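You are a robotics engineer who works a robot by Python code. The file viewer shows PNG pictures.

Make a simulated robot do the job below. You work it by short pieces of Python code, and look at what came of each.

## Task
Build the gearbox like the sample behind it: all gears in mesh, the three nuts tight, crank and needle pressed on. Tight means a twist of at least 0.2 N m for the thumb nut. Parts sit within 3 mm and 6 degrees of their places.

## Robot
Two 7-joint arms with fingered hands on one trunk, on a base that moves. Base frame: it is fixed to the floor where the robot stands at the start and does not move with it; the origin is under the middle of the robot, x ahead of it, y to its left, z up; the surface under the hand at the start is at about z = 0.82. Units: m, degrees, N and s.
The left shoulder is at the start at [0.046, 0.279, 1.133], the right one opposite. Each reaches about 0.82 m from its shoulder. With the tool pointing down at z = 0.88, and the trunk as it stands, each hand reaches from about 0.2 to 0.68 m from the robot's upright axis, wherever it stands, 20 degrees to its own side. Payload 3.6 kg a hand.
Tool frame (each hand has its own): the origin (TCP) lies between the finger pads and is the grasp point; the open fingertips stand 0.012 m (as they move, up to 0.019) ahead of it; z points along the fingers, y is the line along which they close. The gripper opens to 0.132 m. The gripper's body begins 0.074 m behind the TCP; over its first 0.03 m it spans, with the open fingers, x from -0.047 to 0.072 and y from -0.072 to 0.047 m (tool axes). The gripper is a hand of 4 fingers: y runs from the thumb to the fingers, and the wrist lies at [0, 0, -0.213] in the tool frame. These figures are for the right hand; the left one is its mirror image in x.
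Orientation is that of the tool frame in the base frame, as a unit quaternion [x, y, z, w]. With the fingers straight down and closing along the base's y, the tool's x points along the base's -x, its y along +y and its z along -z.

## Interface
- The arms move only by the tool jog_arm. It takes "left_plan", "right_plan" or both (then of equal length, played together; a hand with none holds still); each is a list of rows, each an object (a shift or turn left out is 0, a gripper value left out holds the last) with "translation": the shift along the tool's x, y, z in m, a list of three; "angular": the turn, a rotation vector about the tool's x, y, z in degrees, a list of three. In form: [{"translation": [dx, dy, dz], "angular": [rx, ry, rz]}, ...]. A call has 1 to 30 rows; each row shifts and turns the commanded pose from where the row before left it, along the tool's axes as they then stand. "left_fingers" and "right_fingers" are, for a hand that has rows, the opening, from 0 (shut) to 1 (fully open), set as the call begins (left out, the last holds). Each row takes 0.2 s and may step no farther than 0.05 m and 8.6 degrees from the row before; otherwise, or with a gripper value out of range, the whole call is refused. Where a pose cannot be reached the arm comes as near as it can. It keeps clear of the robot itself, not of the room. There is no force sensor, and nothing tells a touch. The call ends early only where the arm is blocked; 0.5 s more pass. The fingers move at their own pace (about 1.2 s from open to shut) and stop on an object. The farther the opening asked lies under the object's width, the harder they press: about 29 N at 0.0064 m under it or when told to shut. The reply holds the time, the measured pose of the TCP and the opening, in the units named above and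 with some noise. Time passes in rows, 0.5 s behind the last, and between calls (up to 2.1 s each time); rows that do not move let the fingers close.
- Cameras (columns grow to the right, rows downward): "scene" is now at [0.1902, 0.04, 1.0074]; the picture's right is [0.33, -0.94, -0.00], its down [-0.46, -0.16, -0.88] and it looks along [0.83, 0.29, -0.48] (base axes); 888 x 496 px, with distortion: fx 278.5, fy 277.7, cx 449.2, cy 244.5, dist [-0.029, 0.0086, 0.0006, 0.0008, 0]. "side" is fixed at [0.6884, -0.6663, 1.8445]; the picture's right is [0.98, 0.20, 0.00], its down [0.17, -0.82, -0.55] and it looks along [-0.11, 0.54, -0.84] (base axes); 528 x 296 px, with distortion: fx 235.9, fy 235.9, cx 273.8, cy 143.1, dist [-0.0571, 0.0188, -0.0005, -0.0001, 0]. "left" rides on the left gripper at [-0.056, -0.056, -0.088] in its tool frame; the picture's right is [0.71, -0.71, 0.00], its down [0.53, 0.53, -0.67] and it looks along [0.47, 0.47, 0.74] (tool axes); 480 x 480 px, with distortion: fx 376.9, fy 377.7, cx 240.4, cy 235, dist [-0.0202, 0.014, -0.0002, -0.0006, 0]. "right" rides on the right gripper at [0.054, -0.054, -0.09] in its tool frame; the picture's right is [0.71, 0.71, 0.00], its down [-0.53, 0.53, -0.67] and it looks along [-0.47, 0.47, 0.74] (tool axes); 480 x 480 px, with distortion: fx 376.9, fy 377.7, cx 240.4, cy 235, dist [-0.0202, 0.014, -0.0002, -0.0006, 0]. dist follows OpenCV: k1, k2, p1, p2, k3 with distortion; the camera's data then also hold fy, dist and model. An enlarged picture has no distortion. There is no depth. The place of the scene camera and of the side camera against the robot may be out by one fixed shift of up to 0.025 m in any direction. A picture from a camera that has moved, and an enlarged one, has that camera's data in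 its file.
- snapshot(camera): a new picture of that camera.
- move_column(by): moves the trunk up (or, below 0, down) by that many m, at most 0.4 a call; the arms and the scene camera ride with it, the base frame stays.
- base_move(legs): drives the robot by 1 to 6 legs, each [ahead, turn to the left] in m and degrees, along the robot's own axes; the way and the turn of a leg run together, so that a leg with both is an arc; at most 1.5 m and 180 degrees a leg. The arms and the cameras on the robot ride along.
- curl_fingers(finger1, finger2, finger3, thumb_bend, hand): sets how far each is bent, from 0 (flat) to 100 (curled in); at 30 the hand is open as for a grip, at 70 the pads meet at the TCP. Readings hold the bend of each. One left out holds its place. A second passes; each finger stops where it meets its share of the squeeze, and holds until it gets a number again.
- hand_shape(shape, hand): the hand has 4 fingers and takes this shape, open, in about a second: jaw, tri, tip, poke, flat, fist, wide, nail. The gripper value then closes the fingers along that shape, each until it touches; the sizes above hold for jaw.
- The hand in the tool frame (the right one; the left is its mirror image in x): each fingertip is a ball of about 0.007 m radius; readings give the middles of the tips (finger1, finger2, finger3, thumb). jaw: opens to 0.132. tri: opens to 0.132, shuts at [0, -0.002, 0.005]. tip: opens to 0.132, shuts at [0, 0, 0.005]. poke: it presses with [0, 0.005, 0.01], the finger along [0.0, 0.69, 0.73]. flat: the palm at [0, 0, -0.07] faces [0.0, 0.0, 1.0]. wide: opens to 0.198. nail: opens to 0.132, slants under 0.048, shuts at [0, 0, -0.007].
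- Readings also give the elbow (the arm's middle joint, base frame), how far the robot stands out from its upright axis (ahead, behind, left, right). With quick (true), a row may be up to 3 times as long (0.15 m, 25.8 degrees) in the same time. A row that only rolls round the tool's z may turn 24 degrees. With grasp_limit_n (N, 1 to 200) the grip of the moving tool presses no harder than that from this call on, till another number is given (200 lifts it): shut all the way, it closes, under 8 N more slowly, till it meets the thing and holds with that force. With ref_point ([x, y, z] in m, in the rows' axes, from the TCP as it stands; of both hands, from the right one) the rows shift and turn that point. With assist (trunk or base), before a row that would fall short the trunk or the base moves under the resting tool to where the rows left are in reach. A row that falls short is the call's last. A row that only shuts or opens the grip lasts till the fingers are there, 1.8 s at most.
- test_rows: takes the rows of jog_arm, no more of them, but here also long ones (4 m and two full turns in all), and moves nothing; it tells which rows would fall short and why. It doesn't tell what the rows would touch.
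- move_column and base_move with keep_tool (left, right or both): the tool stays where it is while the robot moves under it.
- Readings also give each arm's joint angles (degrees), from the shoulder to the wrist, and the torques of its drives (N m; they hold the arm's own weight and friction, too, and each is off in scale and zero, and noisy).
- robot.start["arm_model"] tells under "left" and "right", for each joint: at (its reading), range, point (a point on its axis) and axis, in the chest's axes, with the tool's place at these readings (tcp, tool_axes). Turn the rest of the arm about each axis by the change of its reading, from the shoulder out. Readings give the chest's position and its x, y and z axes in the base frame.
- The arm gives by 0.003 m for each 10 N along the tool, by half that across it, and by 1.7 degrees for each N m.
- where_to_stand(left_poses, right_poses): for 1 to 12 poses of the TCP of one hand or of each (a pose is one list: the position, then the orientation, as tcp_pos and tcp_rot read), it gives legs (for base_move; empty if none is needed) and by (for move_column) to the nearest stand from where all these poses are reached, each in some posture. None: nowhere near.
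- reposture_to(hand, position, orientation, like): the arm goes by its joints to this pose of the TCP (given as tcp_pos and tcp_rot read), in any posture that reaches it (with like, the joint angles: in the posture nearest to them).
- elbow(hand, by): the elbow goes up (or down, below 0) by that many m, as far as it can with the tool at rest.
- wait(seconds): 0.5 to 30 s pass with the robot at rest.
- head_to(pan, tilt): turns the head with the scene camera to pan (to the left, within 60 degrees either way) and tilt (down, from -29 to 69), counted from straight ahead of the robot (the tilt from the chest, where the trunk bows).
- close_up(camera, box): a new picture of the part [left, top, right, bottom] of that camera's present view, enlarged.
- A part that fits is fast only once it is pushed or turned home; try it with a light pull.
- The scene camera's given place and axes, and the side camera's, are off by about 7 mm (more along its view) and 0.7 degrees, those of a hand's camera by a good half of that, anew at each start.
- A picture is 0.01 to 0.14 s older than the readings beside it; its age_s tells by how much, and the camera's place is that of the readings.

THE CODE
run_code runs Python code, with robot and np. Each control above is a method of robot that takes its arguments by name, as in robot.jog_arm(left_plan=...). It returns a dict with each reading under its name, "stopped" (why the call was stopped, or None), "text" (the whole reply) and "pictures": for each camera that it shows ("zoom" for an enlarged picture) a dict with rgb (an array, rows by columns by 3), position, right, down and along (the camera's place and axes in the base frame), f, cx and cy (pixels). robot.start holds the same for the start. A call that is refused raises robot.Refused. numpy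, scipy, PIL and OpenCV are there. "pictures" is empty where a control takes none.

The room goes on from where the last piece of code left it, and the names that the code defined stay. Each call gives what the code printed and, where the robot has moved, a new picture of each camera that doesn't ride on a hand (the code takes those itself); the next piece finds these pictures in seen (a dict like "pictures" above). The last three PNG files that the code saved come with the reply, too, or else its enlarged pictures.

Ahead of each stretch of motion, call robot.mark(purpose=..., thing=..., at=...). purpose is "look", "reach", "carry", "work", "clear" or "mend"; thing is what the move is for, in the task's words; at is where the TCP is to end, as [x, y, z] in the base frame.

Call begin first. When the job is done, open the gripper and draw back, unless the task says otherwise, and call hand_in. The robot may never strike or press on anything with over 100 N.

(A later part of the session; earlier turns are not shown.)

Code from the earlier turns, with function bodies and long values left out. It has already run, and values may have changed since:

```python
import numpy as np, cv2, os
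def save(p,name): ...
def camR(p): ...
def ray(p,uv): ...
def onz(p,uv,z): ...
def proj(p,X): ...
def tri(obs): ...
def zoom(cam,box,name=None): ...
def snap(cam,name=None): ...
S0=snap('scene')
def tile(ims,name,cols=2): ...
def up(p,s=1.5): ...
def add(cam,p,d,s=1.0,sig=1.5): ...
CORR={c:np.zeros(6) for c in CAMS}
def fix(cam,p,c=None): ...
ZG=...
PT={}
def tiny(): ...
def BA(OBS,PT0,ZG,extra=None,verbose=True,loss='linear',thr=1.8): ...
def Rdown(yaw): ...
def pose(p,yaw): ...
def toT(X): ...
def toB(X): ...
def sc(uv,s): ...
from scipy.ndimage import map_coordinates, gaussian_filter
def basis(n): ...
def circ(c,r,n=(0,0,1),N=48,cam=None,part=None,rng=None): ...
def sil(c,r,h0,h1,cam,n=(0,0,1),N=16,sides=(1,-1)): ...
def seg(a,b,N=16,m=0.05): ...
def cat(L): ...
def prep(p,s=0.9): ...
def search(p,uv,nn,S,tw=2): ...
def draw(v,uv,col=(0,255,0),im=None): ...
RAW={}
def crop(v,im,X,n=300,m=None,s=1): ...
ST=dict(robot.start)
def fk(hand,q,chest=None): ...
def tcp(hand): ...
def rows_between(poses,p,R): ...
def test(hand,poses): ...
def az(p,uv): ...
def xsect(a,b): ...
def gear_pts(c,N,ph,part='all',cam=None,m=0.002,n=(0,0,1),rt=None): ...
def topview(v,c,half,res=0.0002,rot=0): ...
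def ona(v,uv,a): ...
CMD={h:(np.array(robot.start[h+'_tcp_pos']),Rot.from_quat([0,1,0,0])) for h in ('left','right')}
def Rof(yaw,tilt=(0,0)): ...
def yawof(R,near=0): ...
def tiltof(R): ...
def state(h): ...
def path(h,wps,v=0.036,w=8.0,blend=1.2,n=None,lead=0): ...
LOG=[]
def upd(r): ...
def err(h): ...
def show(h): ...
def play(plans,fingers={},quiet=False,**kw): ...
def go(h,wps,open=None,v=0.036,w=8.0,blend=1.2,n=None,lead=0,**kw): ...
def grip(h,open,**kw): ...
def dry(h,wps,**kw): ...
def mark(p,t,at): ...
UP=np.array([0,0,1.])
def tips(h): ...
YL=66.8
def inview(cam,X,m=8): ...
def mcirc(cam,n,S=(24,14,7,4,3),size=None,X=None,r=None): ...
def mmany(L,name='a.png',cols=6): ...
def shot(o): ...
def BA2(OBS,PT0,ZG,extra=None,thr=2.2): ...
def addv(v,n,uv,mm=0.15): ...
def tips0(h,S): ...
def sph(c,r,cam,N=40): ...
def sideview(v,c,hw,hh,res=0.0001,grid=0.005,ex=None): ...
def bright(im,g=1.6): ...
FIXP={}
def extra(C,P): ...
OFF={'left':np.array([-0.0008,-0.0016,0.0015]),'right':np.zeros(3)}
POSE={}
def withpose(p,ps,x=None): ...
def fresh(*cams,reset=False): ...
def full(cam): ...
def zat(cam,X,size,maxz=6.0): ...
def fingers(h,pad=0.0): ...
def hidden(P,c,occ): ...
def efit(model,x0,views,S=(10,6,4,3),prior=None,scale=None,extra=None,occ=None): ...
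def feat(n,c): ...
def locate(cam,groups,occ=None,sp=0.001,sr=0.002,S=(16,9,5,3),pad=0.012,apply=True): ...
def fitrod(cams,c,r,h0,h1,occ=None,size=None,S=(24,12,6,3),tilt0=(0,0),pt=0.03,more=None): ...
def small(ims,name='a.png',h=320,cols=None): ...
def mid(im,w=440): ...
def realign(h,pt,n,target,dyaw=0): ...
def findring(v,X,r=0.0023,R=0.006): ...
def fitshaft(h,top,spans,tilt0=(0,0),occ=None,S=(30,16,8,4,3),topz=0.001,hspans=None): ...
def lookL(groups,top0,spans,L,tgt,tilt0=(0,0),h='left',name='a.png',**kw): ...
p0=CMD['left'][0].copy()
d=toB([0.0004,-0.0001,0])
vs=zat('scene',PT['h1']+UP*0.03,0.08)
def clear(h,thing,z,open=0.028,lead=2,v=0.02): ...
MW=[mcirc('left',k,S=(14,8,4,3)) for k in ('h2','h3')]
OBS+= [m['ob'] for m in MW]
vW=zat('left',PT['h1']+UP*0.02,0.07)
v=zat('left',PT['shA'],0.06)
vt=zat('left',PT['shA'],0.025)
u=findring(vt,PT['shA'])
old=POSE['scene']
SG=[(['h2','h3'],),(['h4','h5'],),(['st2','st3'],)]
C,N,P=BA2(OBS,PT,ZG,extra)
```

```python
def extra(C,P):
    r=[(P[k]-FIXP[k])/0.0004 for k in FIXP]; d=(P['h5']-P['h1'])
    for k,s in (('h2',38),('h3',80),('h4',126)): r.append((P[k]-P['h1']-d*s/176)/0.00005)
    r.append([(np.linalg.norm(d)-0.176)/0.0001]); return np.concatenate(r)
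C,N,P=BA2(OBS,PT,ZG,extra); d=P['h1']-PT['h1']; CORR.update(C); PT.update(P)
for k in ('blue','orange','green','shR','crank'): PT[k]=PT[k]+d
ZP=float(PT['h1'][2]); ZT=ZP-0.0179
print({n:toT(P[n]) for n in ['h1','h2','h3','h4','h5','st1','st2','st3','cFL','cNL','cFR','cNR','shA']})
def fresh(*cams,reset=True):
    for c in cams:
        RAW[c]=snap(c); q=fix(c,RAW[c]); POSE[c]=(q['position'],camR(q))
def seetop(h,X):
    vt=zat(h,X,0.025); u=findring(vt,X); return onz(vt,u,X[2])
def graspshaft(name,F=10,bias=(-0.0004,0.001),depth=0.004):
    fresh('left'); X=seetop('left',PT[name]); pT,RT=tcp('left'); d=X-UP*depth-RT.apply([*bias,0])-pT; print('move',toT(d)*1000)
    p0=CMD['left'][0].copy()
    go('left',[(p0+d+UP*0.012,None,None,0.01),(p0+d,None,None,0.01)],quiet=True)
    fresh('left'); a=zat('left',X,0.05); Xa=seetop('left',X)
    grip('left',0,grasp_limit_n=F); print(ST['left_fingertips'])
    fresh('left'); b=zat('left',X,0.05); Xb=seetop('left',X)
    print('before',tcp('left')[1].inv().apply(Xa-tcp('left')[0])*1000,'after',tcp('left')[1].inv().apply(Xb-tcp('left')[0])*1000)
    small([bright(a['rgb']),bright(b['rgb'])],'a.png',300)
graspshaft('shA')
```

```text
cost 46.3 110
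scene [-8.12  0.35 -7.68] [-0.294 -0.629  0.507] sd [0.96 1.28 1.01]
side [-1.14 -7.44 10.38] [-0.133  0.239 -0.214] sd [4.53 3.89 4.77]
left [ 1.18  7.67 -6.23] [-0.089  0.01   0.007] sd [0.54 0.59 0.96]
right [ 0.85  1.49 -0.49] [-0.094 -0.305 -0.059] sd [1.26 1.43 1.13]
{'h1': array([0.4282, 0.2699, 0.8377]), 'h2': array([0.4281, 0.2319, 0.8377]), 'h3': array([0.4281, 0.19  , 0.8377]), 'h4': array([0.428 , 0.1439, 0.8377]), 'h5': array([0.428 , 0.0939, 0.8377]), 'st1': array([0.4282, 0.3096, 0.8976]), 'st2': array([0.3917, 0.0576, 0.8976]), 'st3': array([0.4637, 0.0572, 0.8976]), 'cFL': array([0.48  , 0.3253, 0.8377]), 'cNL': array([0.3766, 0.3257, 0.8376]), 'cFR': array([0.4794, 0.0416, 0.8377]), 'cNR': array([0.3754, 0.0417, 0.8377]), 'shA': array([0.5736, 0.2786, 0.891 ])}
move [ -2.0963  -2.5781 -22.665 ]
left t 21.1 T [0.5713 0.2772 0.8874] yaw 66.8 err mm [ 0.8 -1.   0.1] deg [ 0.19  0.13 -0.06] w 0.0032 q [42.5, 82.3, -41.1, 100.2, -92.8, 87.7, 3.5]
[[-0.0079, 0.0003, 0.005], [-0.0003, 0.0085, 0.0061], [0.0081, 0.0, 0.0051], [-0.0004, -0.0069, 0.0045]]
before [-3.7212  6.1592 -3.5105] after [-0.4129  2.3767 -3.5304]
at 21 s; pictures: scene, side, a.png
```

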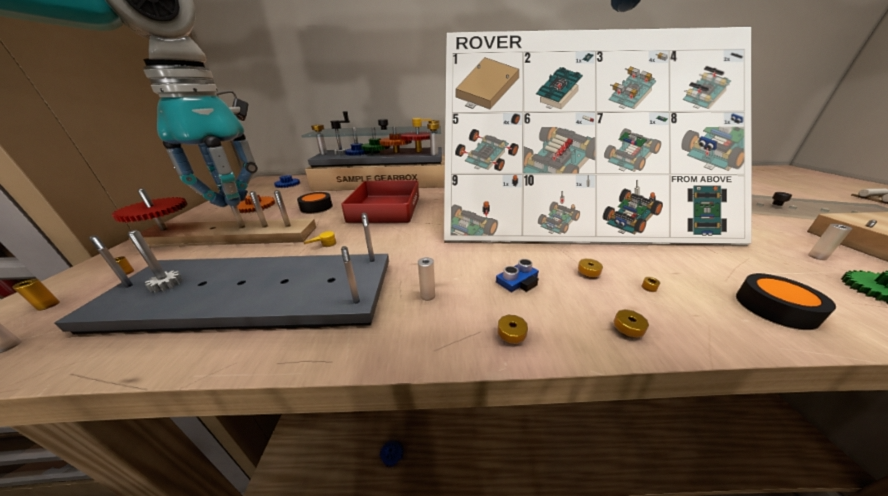

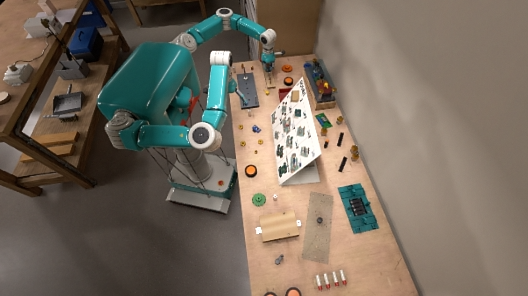

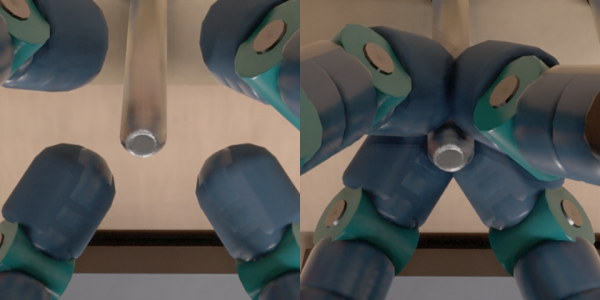

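```python
src=open('lib9.py').read().replace("g=gaussian_filter(v['rgb'].min(2).astype(float),1.5)","I=v['rgb'].astype(float); g=gaussian_filter(np.clip(I.min(2)-1.2*(I.max(2)-I.min(2)),0,255),1.5)")
open('lib9.py','w').write(src); exec(src)
def carryshaft(hole,thing,ease,L,hover=0.008,zc=0.928,intool=None):
    pT,RT=tcp('left'); p0=CMD['left'][0].copy()
    mark('carry',thing,PT[hole]+UP*(L-0.016))
    hp=PT[hole]-OFF['left']-intool; hp[2]=PT[hole][2]+hover+L-0.0035-OFF['left'][2]
    go('left',[(p0+ease+UP*0.004,None,None,0.004),(p0+ease+UP*0.018,None,None,0.007),([*(p0+ease)[:2],zc],None,None,0.015),([*hp[:2],zc],None,None,0.03),(hp,None,None,0.008)])
LA=0.0655
carryshaft('h2','plain shaft',toB([0.0015,0,0]),LA,zc=0.925,intool=toB([0.001,0.001,0]))
def lookL(groups,top0,spans,L,tgt,tilt0=(0,0),h='left',name='a.png',**kw):
    fresh(h,'scene'); locate('scene',SG,sp=0.0005,sr=0.0007,S=(8,4,3)); i2=locate(h,groups,occ=fingers(h),sp=0.0012,sr=0.001)
    top,n,ims=fitshaft(h,top0,spans,tilt0=tilt0,**kw)
    print('top-tcp',toT(top-tcp(h)[0])*1000,'lean',np.degrees(toT(n))[:2],'tip-target',toT(top-n*L-tgt)*1000)
    vs=zat('scene',tgt+UP*0.012,0.04)
    small(ims+[bright(sideview(vs,tgt+UP*0.01,0.018,0.018,0.0001))],name,300)
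    return top,n
SG=[(['h4','h5'],),(['st2','st3'],),(['st1'],)]
top,n=lookL([(['h3','h4'],),(['h2'],)],tcp('left')[0]+UP*0.0035+toB([-0.0014,0.002,0]),[(0.018,0.061)],LA,PT['h2'])
```

```text
left t 24.3 T [0.4269 0.2317 0.9064] yaw 66.8 err mm [ 1.9 -1.   0.4] deg [ 0.19  0.13 -0.06] w 0.0028 q [36.6, 92.6, -36.9, 134.5, -89.4, 83.7, 30.0]
locate scene [ 0.66 -0.61  0.95] [ 0.105  0.271 -0.007] [(58, 64, 0.47), (56, 56, 0.28), (22, 28, 0.67)]
locate left [ 0.03 -0.95  2.74] [-0.006 -0.001  0.108] [(64, 64, 0.11), (20, 32, 0.23)]
fit [(57, 70, 0.29), (33, 70, 0.83)] [(16, 48, 1.18)]
top-tcp [-0.1362  1.7875  5.1288] lean [-1.0963  0.5292] tip-target [ 1.3524 -0.5828  8.7168]
at 24 s; pictures: scene, side, a.png
```

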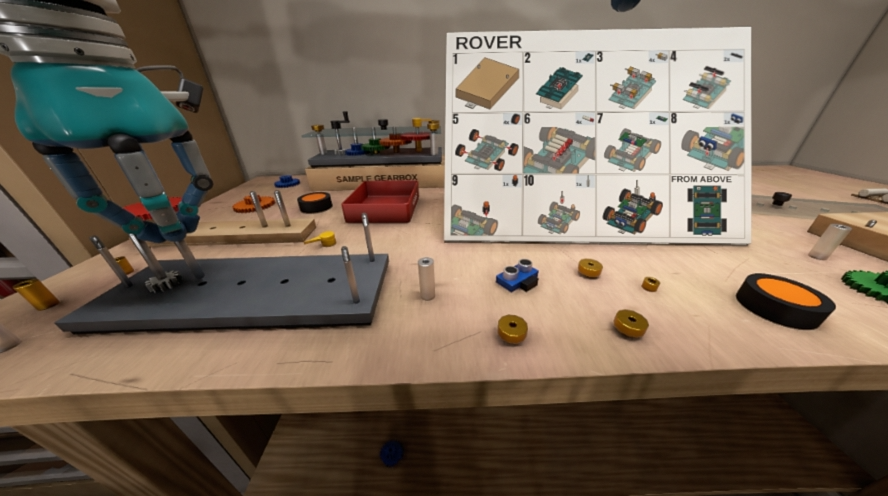

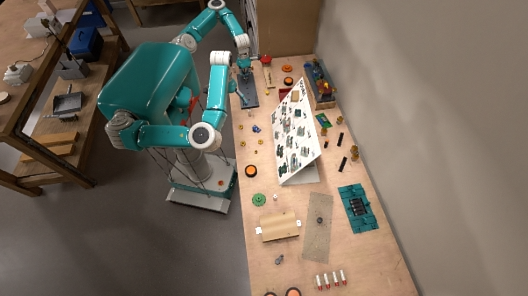

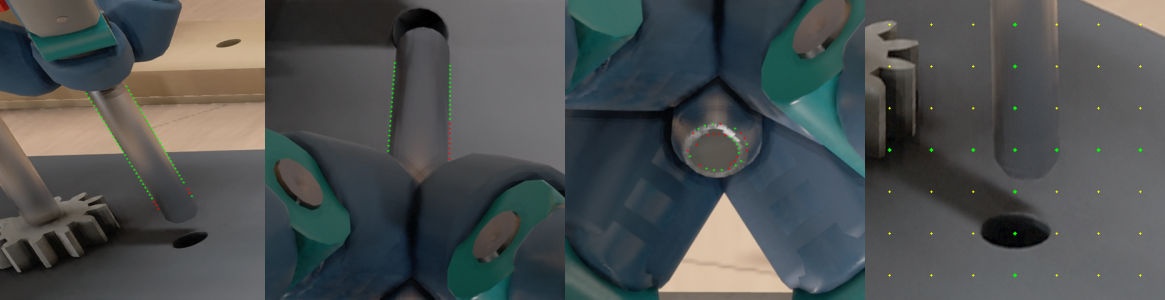

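```python
LA=0.067
def insertshaft(top,n,L,hole,depth=0.0125):
    pos,yw,tl=realign('left',top-n*L,n,PT[hole]+UP*0.003)
    go('left',[(pos,yw,tl,0.003),(pos-UP*0.005,None,None,0.002),(pos-UP*(0.003+depth),None,None,0.003)],blend=0.8); print(ST['left_fingertips'],ST['left_joint torques'])
    fresh('left','scene'); locate('scene',SG,sp=0.0005,sr=0.0007,S=(8,4,3)); vs=zat('scene',PT[hole]+UP*0.03,0.08); v=zat('left',tcp('left')[0]-UP*0.02,0.08)
    small([bright(sideview(vs,PT[hole]+UP*0.03,0.03,0.04,0.000167)),bright(v['rgb'])],'a.png',400)
insertshaft(top,n,LA,'h2')
```

```text
left t 26.6 T [0.4267 0.2317 0.8867] yaw 66.8 err mm [ 1.2 -1.   2.4] deg [-0.14 -0.29 -0.05] w 0.0028 q [35.0, 90.8, -38.5, 133.8, -92.0, 82.9, 29.9]
[[-0.0079, 0.0003, 0.005], [-0.0003, 0.0085, 0.0061], [0.0081, 0.0, 0.0051], [-0.0004, -0.0069, 0.0045]] [6.21, 8.81, 3.75, 0.82, 0.04, 0.03, 0.04]
locate scene [ 0.55 -0.58  0.99] [ 0.107  0.276 -0.007] [(57, 64, 0.48), (56, 56, 0.29), (20, 28, 0.63)]
at 27 s; pictures: scene, side, a.png
```

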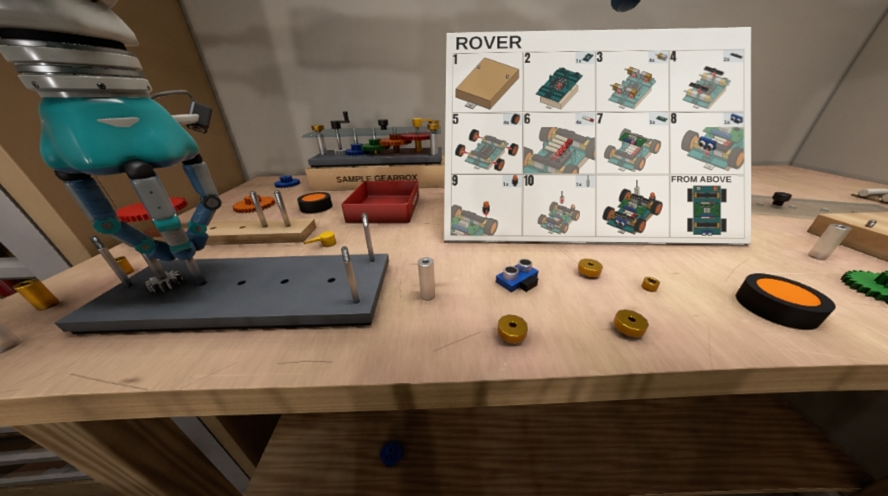

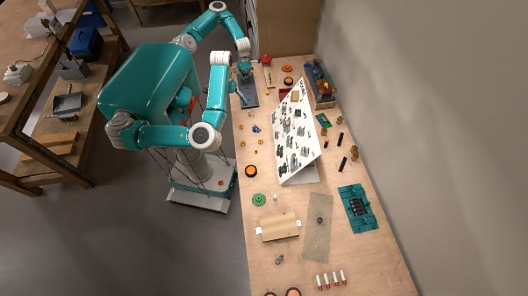

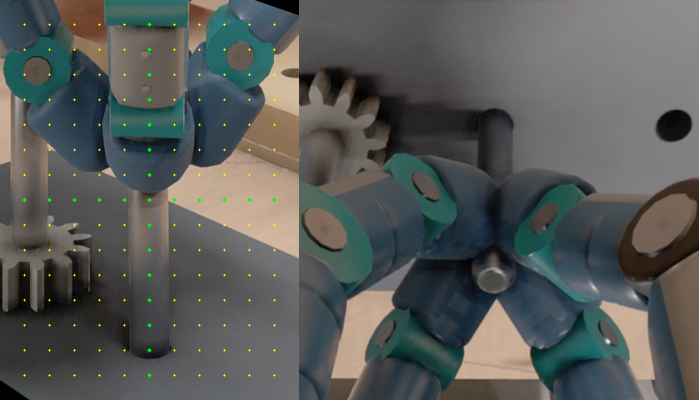

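```python
clear('left','plain shaft',0.922)
OFF['left']=np.array([0.001,-0.0007,0.0008])
BI=toB([-0.0011,0.0017,0])
mark('reach','plain shaft',PT['shB']-UP*0.004)
hp=PT['shB']-OFF['left']-BI
go('left',[([*hp[:2],0.926],YL,(0,0),0.03),(hp+UP*0.018,None,None,0.012)])
fresh('left','scene'); locate('scene',SG,sp=0.0005,sr=0.0007,S=(8,4,3))
ims=[]
for k in ('h1','h2'):
    vs=zat('scene',PT[k]+UP*0.03,0.08); ims.append(bright(sideview(vs,PT[k]+UP*0.035,0.015,0.04,0.000167)))
X=seetop('left',PT['shB']); v=zat('left',PT['shB'],0.05); print(toT(X-PT['shB'])*1000)
small(ims+[draw(v,[proj(v,X)],im=bright(v['rgb']))],'a.png',480)
```

```text
left t 31.5 T [0.5737 0.2425 0.9082] yaw 66.8 err mm [1.5 0.8 0.4] deg [-0.13  0.19  0.1 ] w 0.0282 q [47.6, 77.9, -40.7, 100.0, -93.5, 93.0, 7.7]
locate scene [ 0.61 -0.56  1.  ] [ 0.11   0.285 -0.006] [(59, 64, 0.46), (55, 56, 0.27), (22, 28, 0.51)]
[0.9741 2.1593 0.    ]
at 32 s; pictures: scene, side, a.png
```

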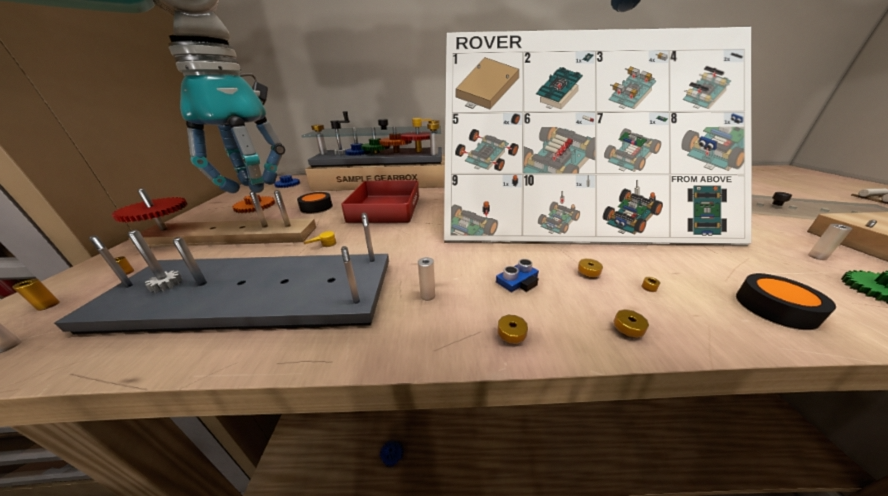

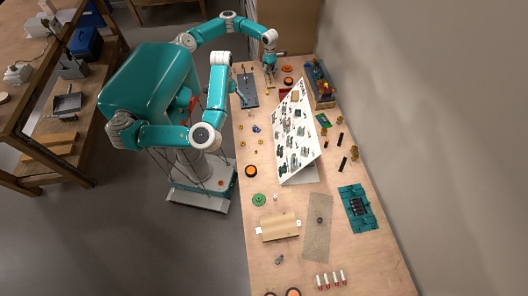

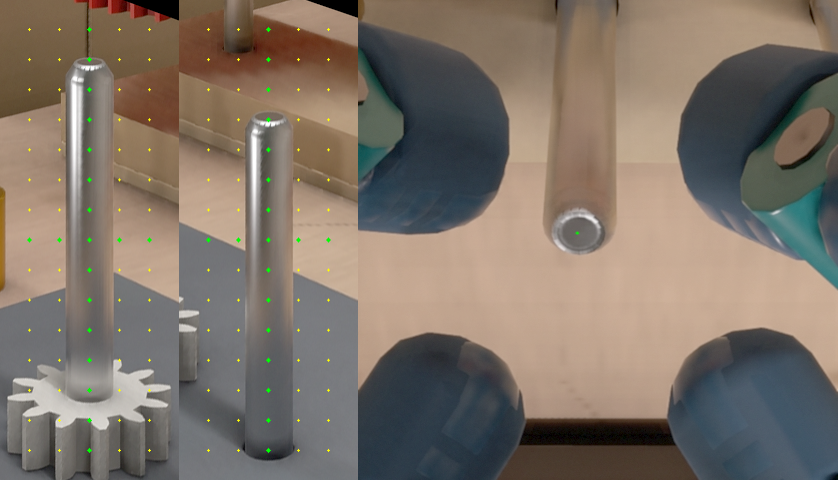

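```python
graspshaft('shB',bias=(-0.5e-3,1.9e-3))
carryshaft('h3','plain shaft',toB([0.0,0,0]),LA,hover=0.007,zc=0.925,intool=toB([0.0,0.0012,0]))
SG=[(['h5'],),(['st2','st3'],),(['st1'],)]
top,n=lookL([(['h4','h5'],),(['h3'],),(['eN'],toB([0.376,0.19,ZP]),0.25)],tcp('left')[0]+UP*0.0045+toB([-0.001,0.002,0]),[(0.018,0.061)],LA,PT['h3'],name='b.png')
```

```text
move [ -0.1258   0.9073 -21.5673]
left t 34.3 T [0.5735 0.2434 0.8867] yaw 66.8 err mm [ 2.1 -0.8  1.4] deg [-0.13  0.19  0.1 ] w 0.0024 q [45.9, 77.0, -41.6, 99.6, -95.2, 90.8, 7.5]
[[-0.0086, 0.0001, 0.0064], [-0.0004, 0.0099, 0.0048], [0.0074, -0.0001, 0.0051], [-0.0001, -0.0065, 0.0062]]
before [-0.2579  3.41   -2.9285] after [-1.0555  2.5743 -2.9331]
left t 37.5 T [0.4274 0.1898 0.9074] yaw 66.8 err mm [ 0.1 -0.   2.2] deg [-0.13  0.19  0.1 ] w 0.0032 q [44.7, 83.2, -40.6, 133.9, -90.8, 90.5, 37.4]
locate scene [ 0.08 -0.41  0.  ] [ 0.012  0.009 -0.012] [(23, 32, 0.66), (55, 56, 0.3), (24, 28, 0.68)]
locate left [ 0.22 -1.58  1.37] [0.003 0.003 0.153] [(64, 64, 0.14), (20, 32, 0.34), (3, 60, 1.24)]
fit [(62, 70, 0.25), (35, 70, 0.53)] [(17, 48, 1.13)]
top-tcp [-0.8158  0.9385  3.257 ] lean [-0.4818  0.1014] tip-target [-0.8357  0.598   8.1647]
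at 38 s; pictures: scene, side, a.png, b.png
```

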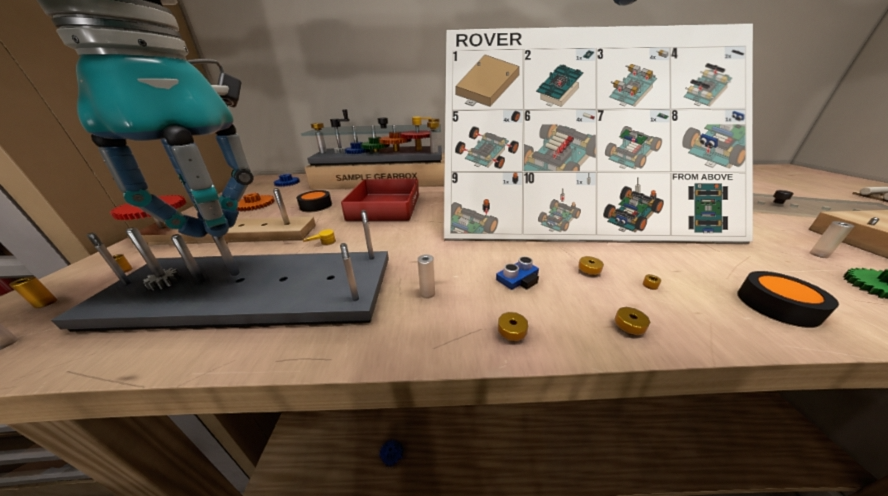

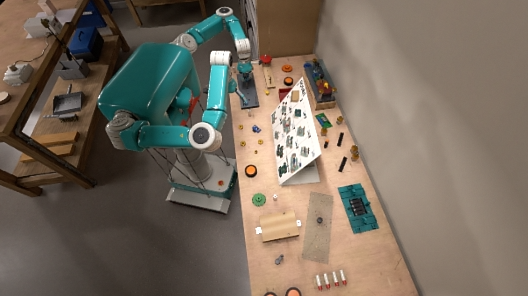

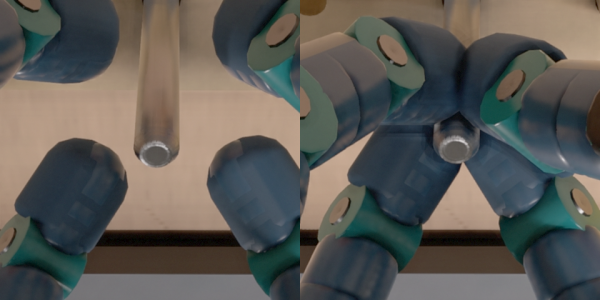

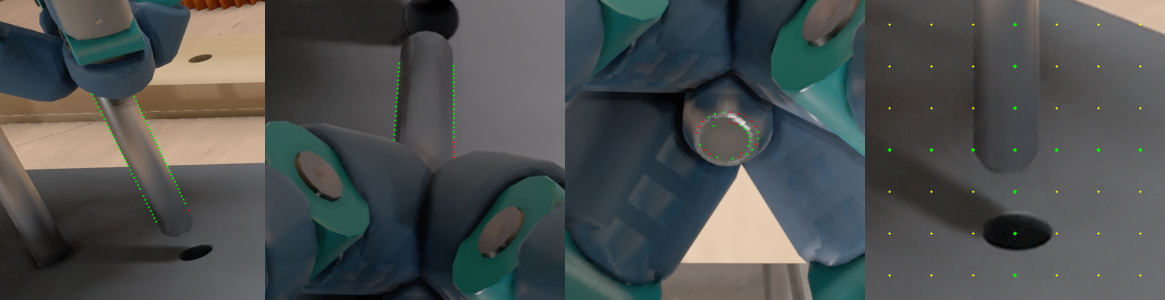

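```python
insertshaft(top-toB([0.0004,0,0]),n,LA,'h3')
```

```text
left t 39.9 T [0.4292 0.1891 0.8867] yaw 66.8 err mm [ 0.7 -1.7  2. ] deg [0.02 0.02 0.2 ] w 0.003 q [42.9, 81.4, -42.4, 133.0, -94.3, 89.3, 37.1]
[[-0.0086, 0.0, 0.0048], [-0.0004, 0.0099, 0.0048], [0.0072, 0.0, 0.0044], [-0.0003, -0.0058, 0.004]] [7.26, 7.12, 3.12, 0.61, -0.03, 0.05, 0.01]
locate scene [-0.02 -0.31  0.04] [ 0.011  0.006 -0.008] [(22, 32, 0.72), (55, 56, 0.32), (22, 28, 0.7)]
at 40 s; pictures: scene, side, a.png
```

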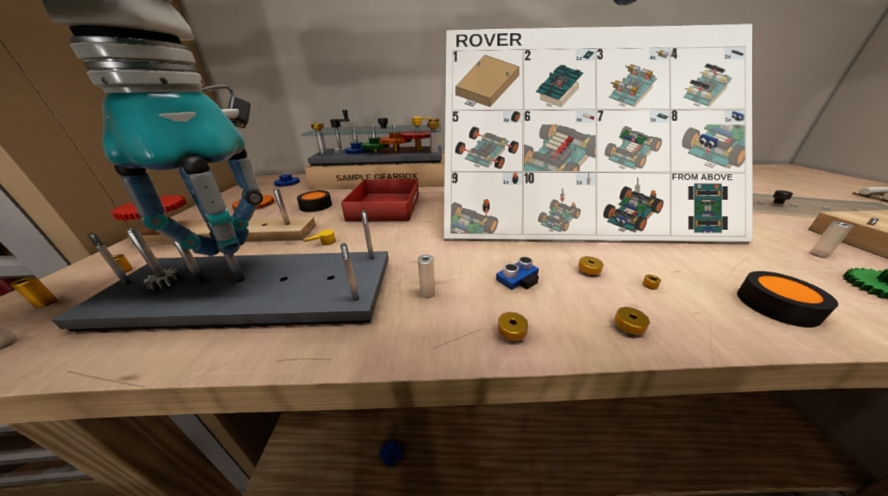

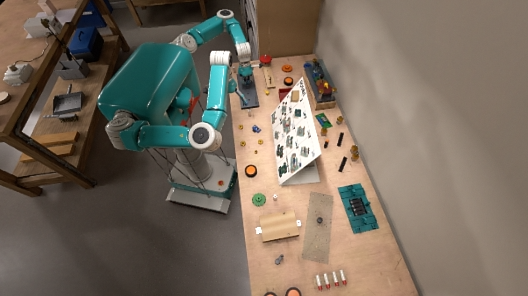

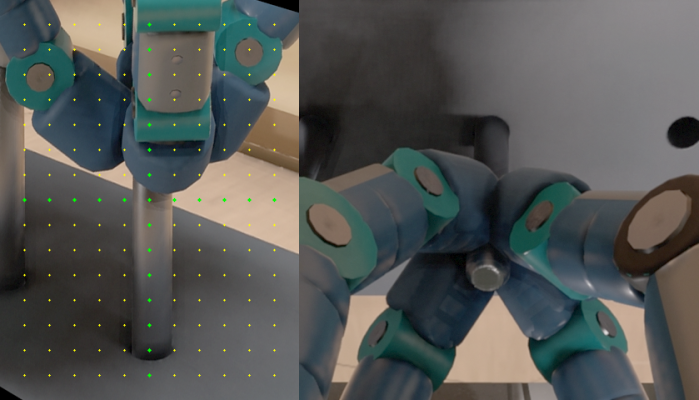

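```python
clear('left','plain shaft',0.922)
OFF['left']=np.array([0.0012,-0.0005,0.001])
mark('reach','plain shaft',PT['shC']-UP*0.004)
hp=PT['shC']-OFF['left']-BI+toB([0.0005,0.001,0])
go('left',[([*hp[:2],0.926],YL,(0,0),0.03),(hp+UP*0.018,None,None,0.012)])
fresh('left','scene'); X=seetop('left',PT['shC']); print(toT(X-PT['shC'])*1000); assert np.linalg.norm(X-PT['shC'])<0.004
# refine the studs' places against the holes in this scene picture
locate('scene',[(['h4','h5'],)],sp=0.0003,sr=0.0005,S=(8,4,3))
for k in ('st1','st2','st3'):
    v=zat('scene',PT[k]-UP*0.035,0.06); d=PT[k]-v['position']; ex=np.array([d[1],-d[0],0]); ex/=np.linalg.norm(ex)
    x,q,ims=efit(lambda x,i,v:sil(PT[k]+x[0]*ex,x[1],-0.016,-0.057,v,[x[2]*ex[0],x[2]*ex[1],1]),[0,0.003,0],[v],S=(6,3)); print(k,x*1000,q)
graspshaft('shC',bias=(-0.5e-3,1.9e-3))
carryshaft('h4','plain shaft',toB([0.0,0,0]),LA,hover=0.006,zc=0.925,intool=toB([-0.0003,0.0014,0]))
SG=[(['h5'],),(['h4'],),(['st2','st3'],)]
top,n=lookL([(['h5'],),(['h4'],),(['st2'],),(['st3'],)],tcp('left')[0]+UP*0.004+toB([-0.001,0.002,0]),[(0.018,0.061)],LA,PT['h4'],name='b.png')
```

```text
left t 44.4 T [0.5739 0.2086 0.908 ] yaw 66.8 err mm [ 1.4 -0.7  0.1] deg [0.1  0.06 0.04] w 0.0272 q [52.1, 74.0, -43.4, 100.2, -94.5, 94.6, 12.1]
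[ 0.8306 -0.5034  0.    ]
locate scene [ 0.05  0.01 -0.18] [-0.003  0.001 -0.002] [(64, 64, 0.17)]
st1 [-0.3875  2.968  -5.2964] [(32, 32, 0.2)]
st2 [-0.4073  3.0073 -2.5418] [(32, 32, 0.11)]
st3 [-0.4766  2.9389 -3.3849] [(32, 32, 0.05)]
move [  0.0916  -1.2764 -21.0712]
left t 47.7 T [0.574  0.2073 0.887 ] yaw 66.8 err mm [ 1.8 -2.   0.5] deg [0.1  0.06 0.04] w 0.0008 q [50.6, 72.9, -44.4, 99.9, -96.3, 92.6, 12.2]
[[-0.0094, -0.0001, 0.0049], [0.0001, 0.0113, 0.0056], [0.0062, -0.0005, 0.0049], [0.0, -0.0051, 0.006]]
before [-1.2817  4.3259 -3.5239] after [-2.182   3.7365 -3.5239]
left t 51.2 T [0.4274 0.1434 0.9062] yaw 66.8 err mm [0.1 0.7 1.4] deg [0.1  0.06 0.04] w 0.0008 q [50.7, 72.3, -43.7, 131.5, -93.7, 96.4, 44.2]
locate scene [-0.44 -0.8   0.33] [0.005 0.001 0.072] [(29, 32, 0.43), (32, 32, 0.15), (55, 56, 0.26)]
locate left [ 0.08 -0.35  0.91] [-0.002 -0.002  0.025] [(31, 32, 0.35), (13, 32, 0.37), (2, 28, 1.86), (17, 28, 0.72)]
fit [(66, 70, 0.35), (43, 70, 0.43)] [(19, 48, 1.05)]
top-tcp [-0.2692  2.4999  2.4844] lean [-2.3652 -0.2445] tip-target [2.1992 2.9566 5.4506]
at 51 s; pictures: scene, side, a.png, b.png
```

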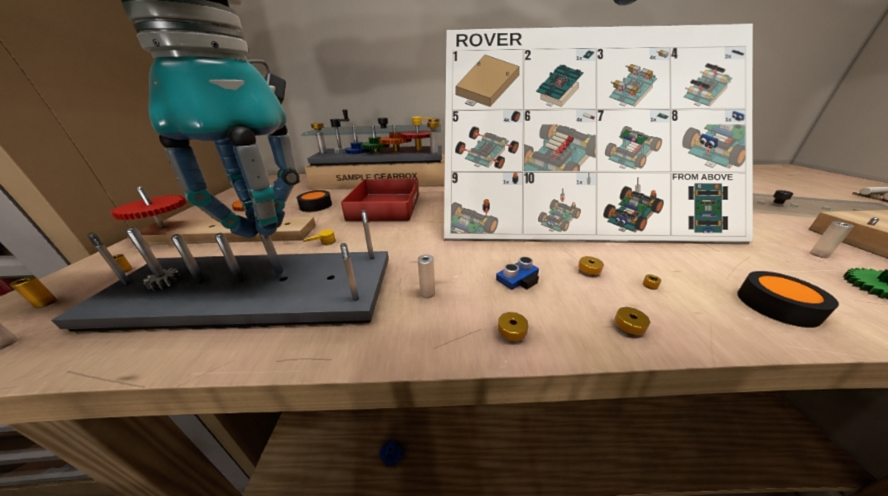

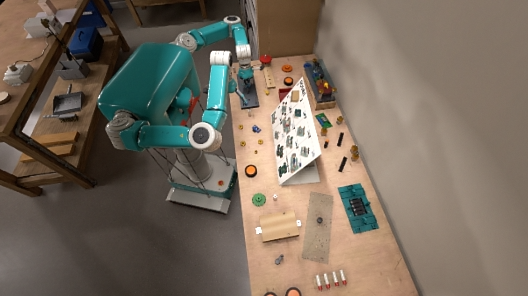

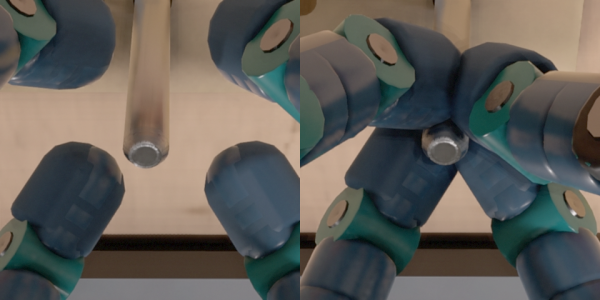

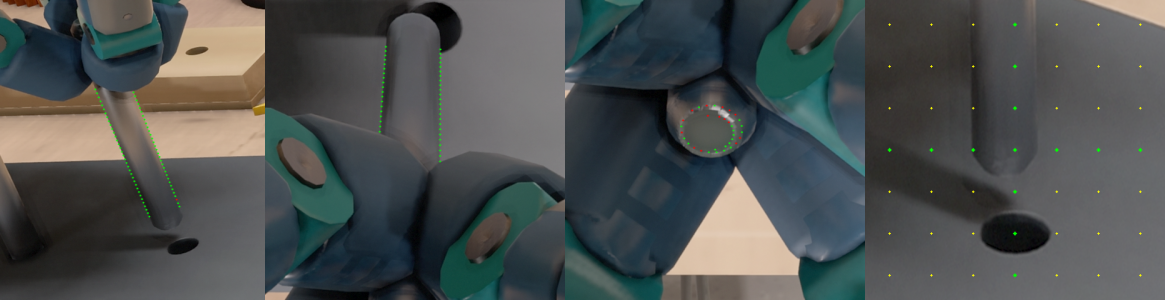

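```python
for k,dd in (('st1',-0.39),('st2',-0.41),('st3',-0.48)):
    d=PT[k]-POSE['scene'][0]; ex=np.array([d[1],-d[0],0]); ex/=np.linalg.norm(ex); PT[k]=PT[k]+ex*(dd+0.1)*1e-3
pos,yw,tl=realign('left',top-n*LA,n,PT['h4']+UP*0.003)
go('left',[(pos,yw,tl,0.003)])
top,n=lookL([(['h5'],),(['h4'],),(['st3'],)],PT['h4']+UP*(LA+0.003),[(0.018,0.061)],LA,PT['h4'],name='b.png')
```

```text
left t 52.1 T [0.4279 0.1407 0.9038] yaw 66.8 err mm [-0.4 -0.2  2.7] deg [ 0.26  0.22 -0.06] w 0.0014 q [50.9, 71.4, -43.8, 129.6, -91.7, 96.6, 43.3]
locate scene [ 0.2  -0.13 -0.21] [-0.002  0.003  0.001] [(32, 32, 0.11), (27, 32, 0.31), (56, 56, 0.4)]
locate left [-0.18  0.38  0.01] [-0.185 -0.481  0.18 ] [(31, 32, 0.24), (20, 32, 0.46), (14, 28, 0.59)]
fit [(63, 70, 0.33), (41, 70, 0.58)] [(12, 48, 0.79)]
top-tcp [-0.4787  2.2053  2.69  ] lean [ 0.5478 -0.399 ] tip-target [-1.7155 -0.5926  4.5031]
at 52 s; pictures: scene, side, b.png
```

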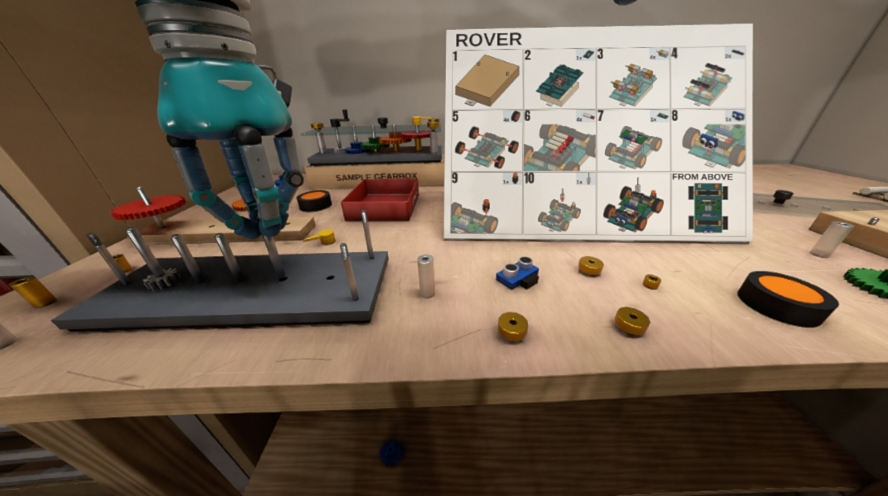

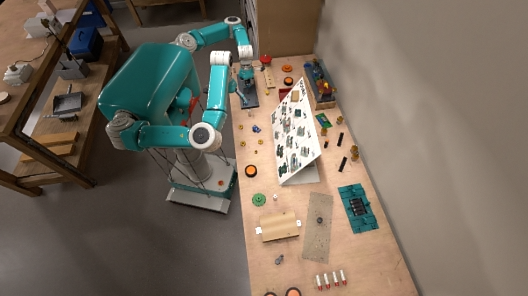

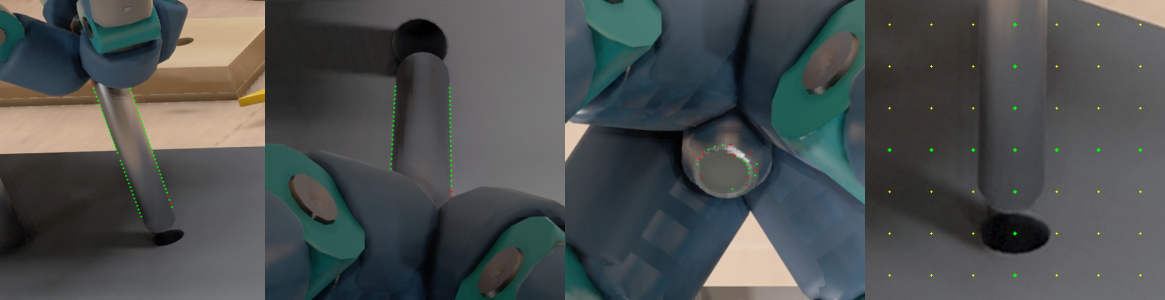

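```python
SG=[(['h5'],),(['st2','st3'],),(['st1'],)]
insertshaft(top-n*LA+UP*LA+toB([0.0003,0,-0.0008]),UP,LA,'h4')
```

```text
left t 54.4 T [0.4293 0.1413 0.8876] yaw 66.8 err mm [0.7 0.7 1.4] deg [ 0.07  0.09 -0.06] w 0.0013 q [49.1, 70.8, -45.1, 129.0, -94.6, 95.2, 42.4]
[[-0.009, 0.0005, 0.0035], [-0.0001, 0.0101, 0.0046], [0.0075, 0.0, 0.0049], [0.0, -0.0051, 0.006]] [9.37, 6.35, 3.83, 0.89, -0.08, 0.1, 0.03]
locate scene [-0.05 -0.03  0.01] [0.003 0.002 0.007] [(32, 32, 0.1), (56, 56, 0.37), (22, 28, 0.65)]
at 54 s; pictures: scene, side, a.png
```

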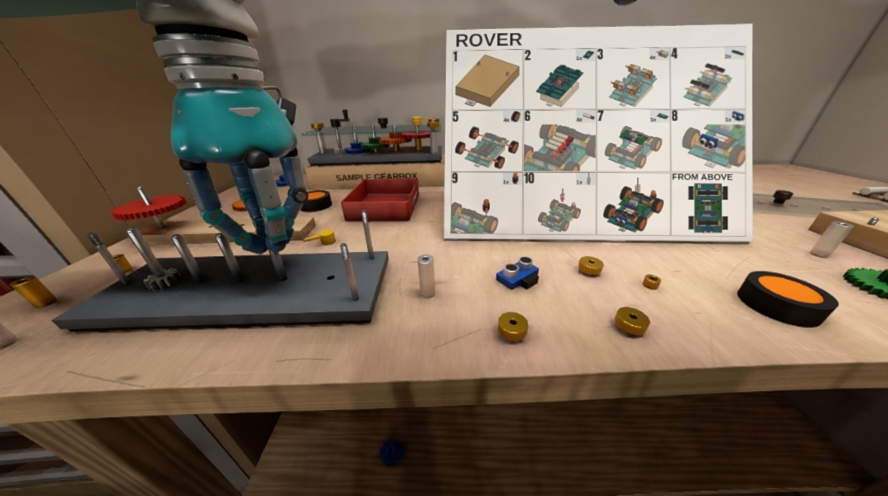

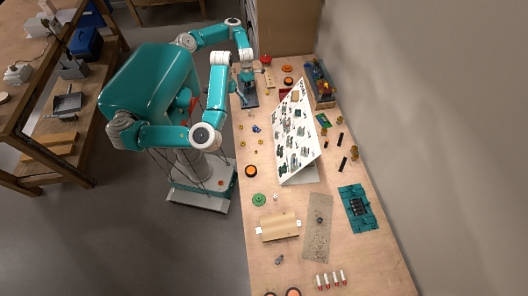

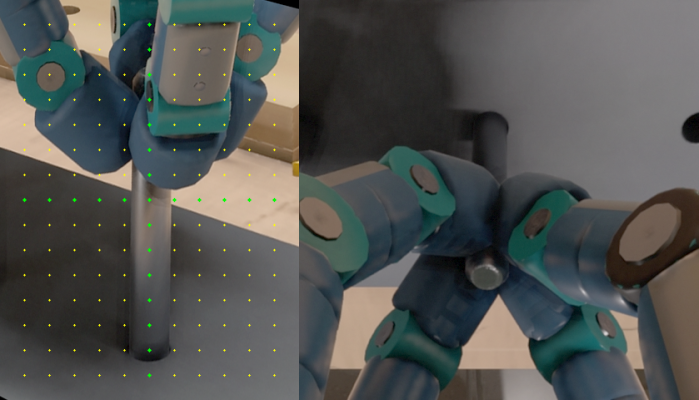

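```python
clear('left','plain shaft',0.925,open=0.034)
OFF['left']=np.array([0.0008,-0.0005,0.0015]); BI=toB([-0.0005,0.0012,0])
mark('reach','medium spacer',[*PT['spM'][:2],ZT+0.018])
hp=PT['spM']-OFF['left']-BI
go('left',[(toB([0.455,0.24,0.936]),YL,(0,0),0.032),([*hp[:2],0.93],None,None,0.03),([*hp[:2],ZT+0.045],None,None,0.02)])
fresh('left','scene'); locate('scene',SG,sp=0.0005,sr=0.0007,S=(8,4,3))
ims=[]
for k in ('h3','h4'):
    vs=zat('scene',PT[k]+UP*0.03,0.08); ims.append(bright(sideview(vs,PT[k]+UP*0.035,0.015,0.04,0.000167)))
src='''
def seetube(h,X,ro,ri,S=(30,16,8,4,3),occ=None,size=None):
    v=zat(h,X,size or 2*ro+0.018)
    x,q,ims=efit(lambda x,i,v:cat([circ(X+[x[0],x[1],0],ro,N=48),circ(X+[x[0],x[1],0],ri,N=24)]),[0,0],[v],S=S,occ=occ)
    return X+[x[0],x[1],0],q,ims[0]
def seecolor(h,X,score,r,size=None,R=0.007):
    """seed: centre of the disc of radius r at X's height with the best colour score against its surround"""
    v=zat(h,X,size or 2*r+0.025); g=gaussian_filter(score(v['rgb'].astype(float)),1.5); gg=np.arange(-R,R+1e-9,0.0003)
    G=np.array([[a,b,0] for a in gg for b in gg])+X
    def f(rr):
        O=circ([0,0,0],rr,N=24)[0]; uv=proj(v,(G[:,None,:]+O[None]).reshape(-1,3)); return map_coordinates(g,[uv[:,1],uv[:,0]],order=1,mode='nearest').reshape(len(G),-1).mean(1)
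    return G[np.argmax(f(r*0.88)+f(r*0.72)-f(r*1.12)-f(r*0.35)*0.7)]
BRASS=lambda I:np.clip((I[...,1]-I[...,2])*1.0,0,255)
'''
open('lib10.py','w').write(src); exec(src)
X0=PT['spM'].copy(); X0[2]=ZT+0.02
X1=seecolor('left',X0,BRASS,0.0075); X,q,im=seetube('left',X1,0.0073,0.0043,S=(10,5,3)); print(toT(X1-X0)*1000,toT(X-X0)*1000,q,toT(X-tcp('left')[0])*1000)
small(ims+[im,bright(RAW['left']['rgb'])],'a.png',400)
```

```text
left t 59.9 T [0.481  0.374  0.8648] yaw 66.8 err mm [ 1.5 -1.8  3.3] deg [-0.25 -0.03  0.1 ] w 0.0346 q [20.4, 110.7, -42.6, 116.0, -80.0, 60.0, -4.7]
locate scene [-0.02 -0.02 -0.05] [0.005 0.007 0.004] [(32, 32, 0.09), (56, 56, 0.36), (23, 28, 0.64)]
[1.9318 1.0575 0.    ] [1.8098 0.8542 0.    ] [(37, 72, 0.8)] [  1.1468   3.4904 -28.2741]
at 60 s; pictures: scene, side, a.png
```

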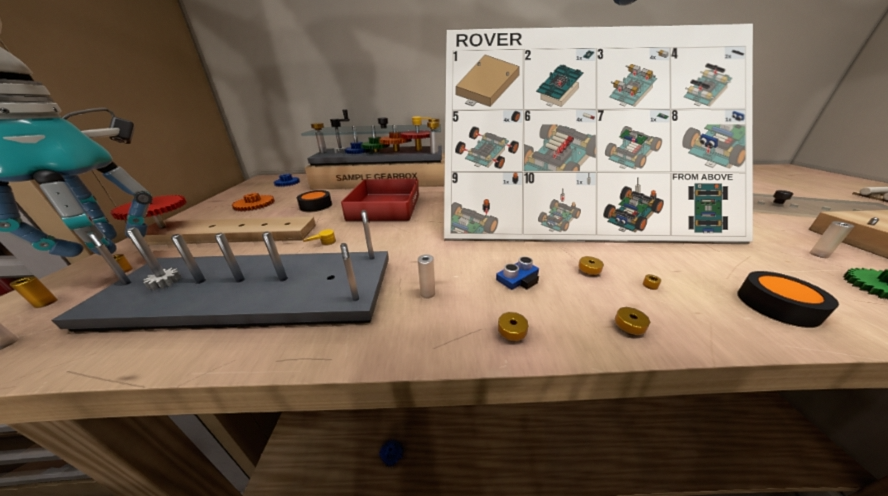

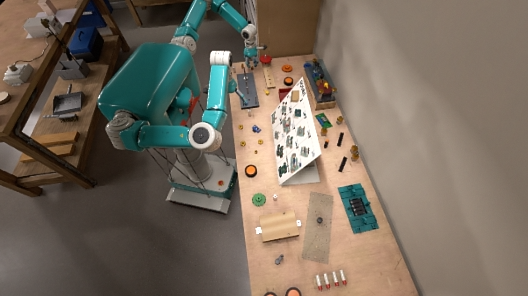

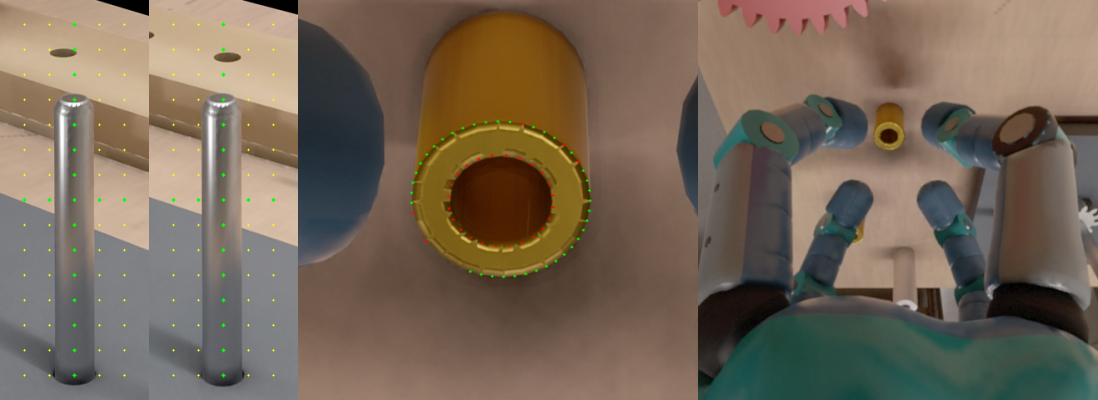

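```python
BI=toB([-0.0003,0.0015,0])
def downgrip(h,X,zt,F,bias,v=0.01):
    pT=tcp(h)[0]; d=np.array([X[0],X[1],zt])-bias-pT; p0=CMD[h][0].copy()
    go(h,[(p0+d*[1,1,0.4],None,None,v),(p0+d,None,None,v)],quiet=True)
    grip(h,0,grasp_limit_n=F); print(ST[h+'_fingertips'])
downgrip('left',X,ZT+0.0185,10,BI)
fresh('left'); a=zat('left',X,0.05); zg=tcp('left')[0][2]-ZT; print(zg)
mark('carry','medium spacer',PT['h4']+UP*0.018)
p0=CMD['left'][0].copy(); OFF['left']=np.array([0.0003,-0.0003,0.002]); hp=PT['h4']-OFF['left']-BI
go('left',[(p0+UP*0.015,None,None,0.008),([*p0[:2],0.93],None,None,0.03),(toB([0.46,0.25,0.94]),None,None,0.03),([*hp[:2],0.934],None,None,0.03),([*hp[:2],ZP+0.055+0.006+zg-0.002],None,None,0.008)])
fresh('left','scene'); locate('scene',SG,sp=0.0005,sr=0.0007,S=(8,4,3))
pT=tcp('left')[0]; vs=zat('scene',PT['h4']+UP*0.065,0.05); v=zat('left',pT-UP*0.015,0.07)
small([bright(a['rgb']),bright(v['rgb']),bright(sideview(vs,PT['h4']+UP*0.06,0.022,0.022,0.0001))],'a.png',400)
```

```text
left t 62.9 T [0.4824 0.376  0.8351] yaw 66.8 err mm [ 0.9 -2.2  2.6] deg [-0.25 -0.03  0.1 ] w 0.0092 q [18.9, 106.6, -43.8, 114.7, -84.7, 58.6, -3.1]
[[-0.0128, -0.0002, 0.0057], [-0.0002, 0.0113, 0.0046], [0.0097, 0.0, 0.005], [0.0003, -0.0121, 0.0049]]
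0.017874093017441472
left t 67.0 T [0.4282 0.1428 0.9146] yaw 66.8 err mm [ 1.9 -1.3  1.5] deg [-0.25 -0.03  0.1 ] w 0.0103 q [50.6, 71.7, -41.9, 131.4, -92.8, 97.7, 44.4]
locate scene [-0.03 -0.05  0.01] [0.006 0.004 0.005] [(32, 32, 0.12), (55, 56, 0.38), (18, 28, 0.9)]
at 67 s; pictures: scene, side, a.png
```

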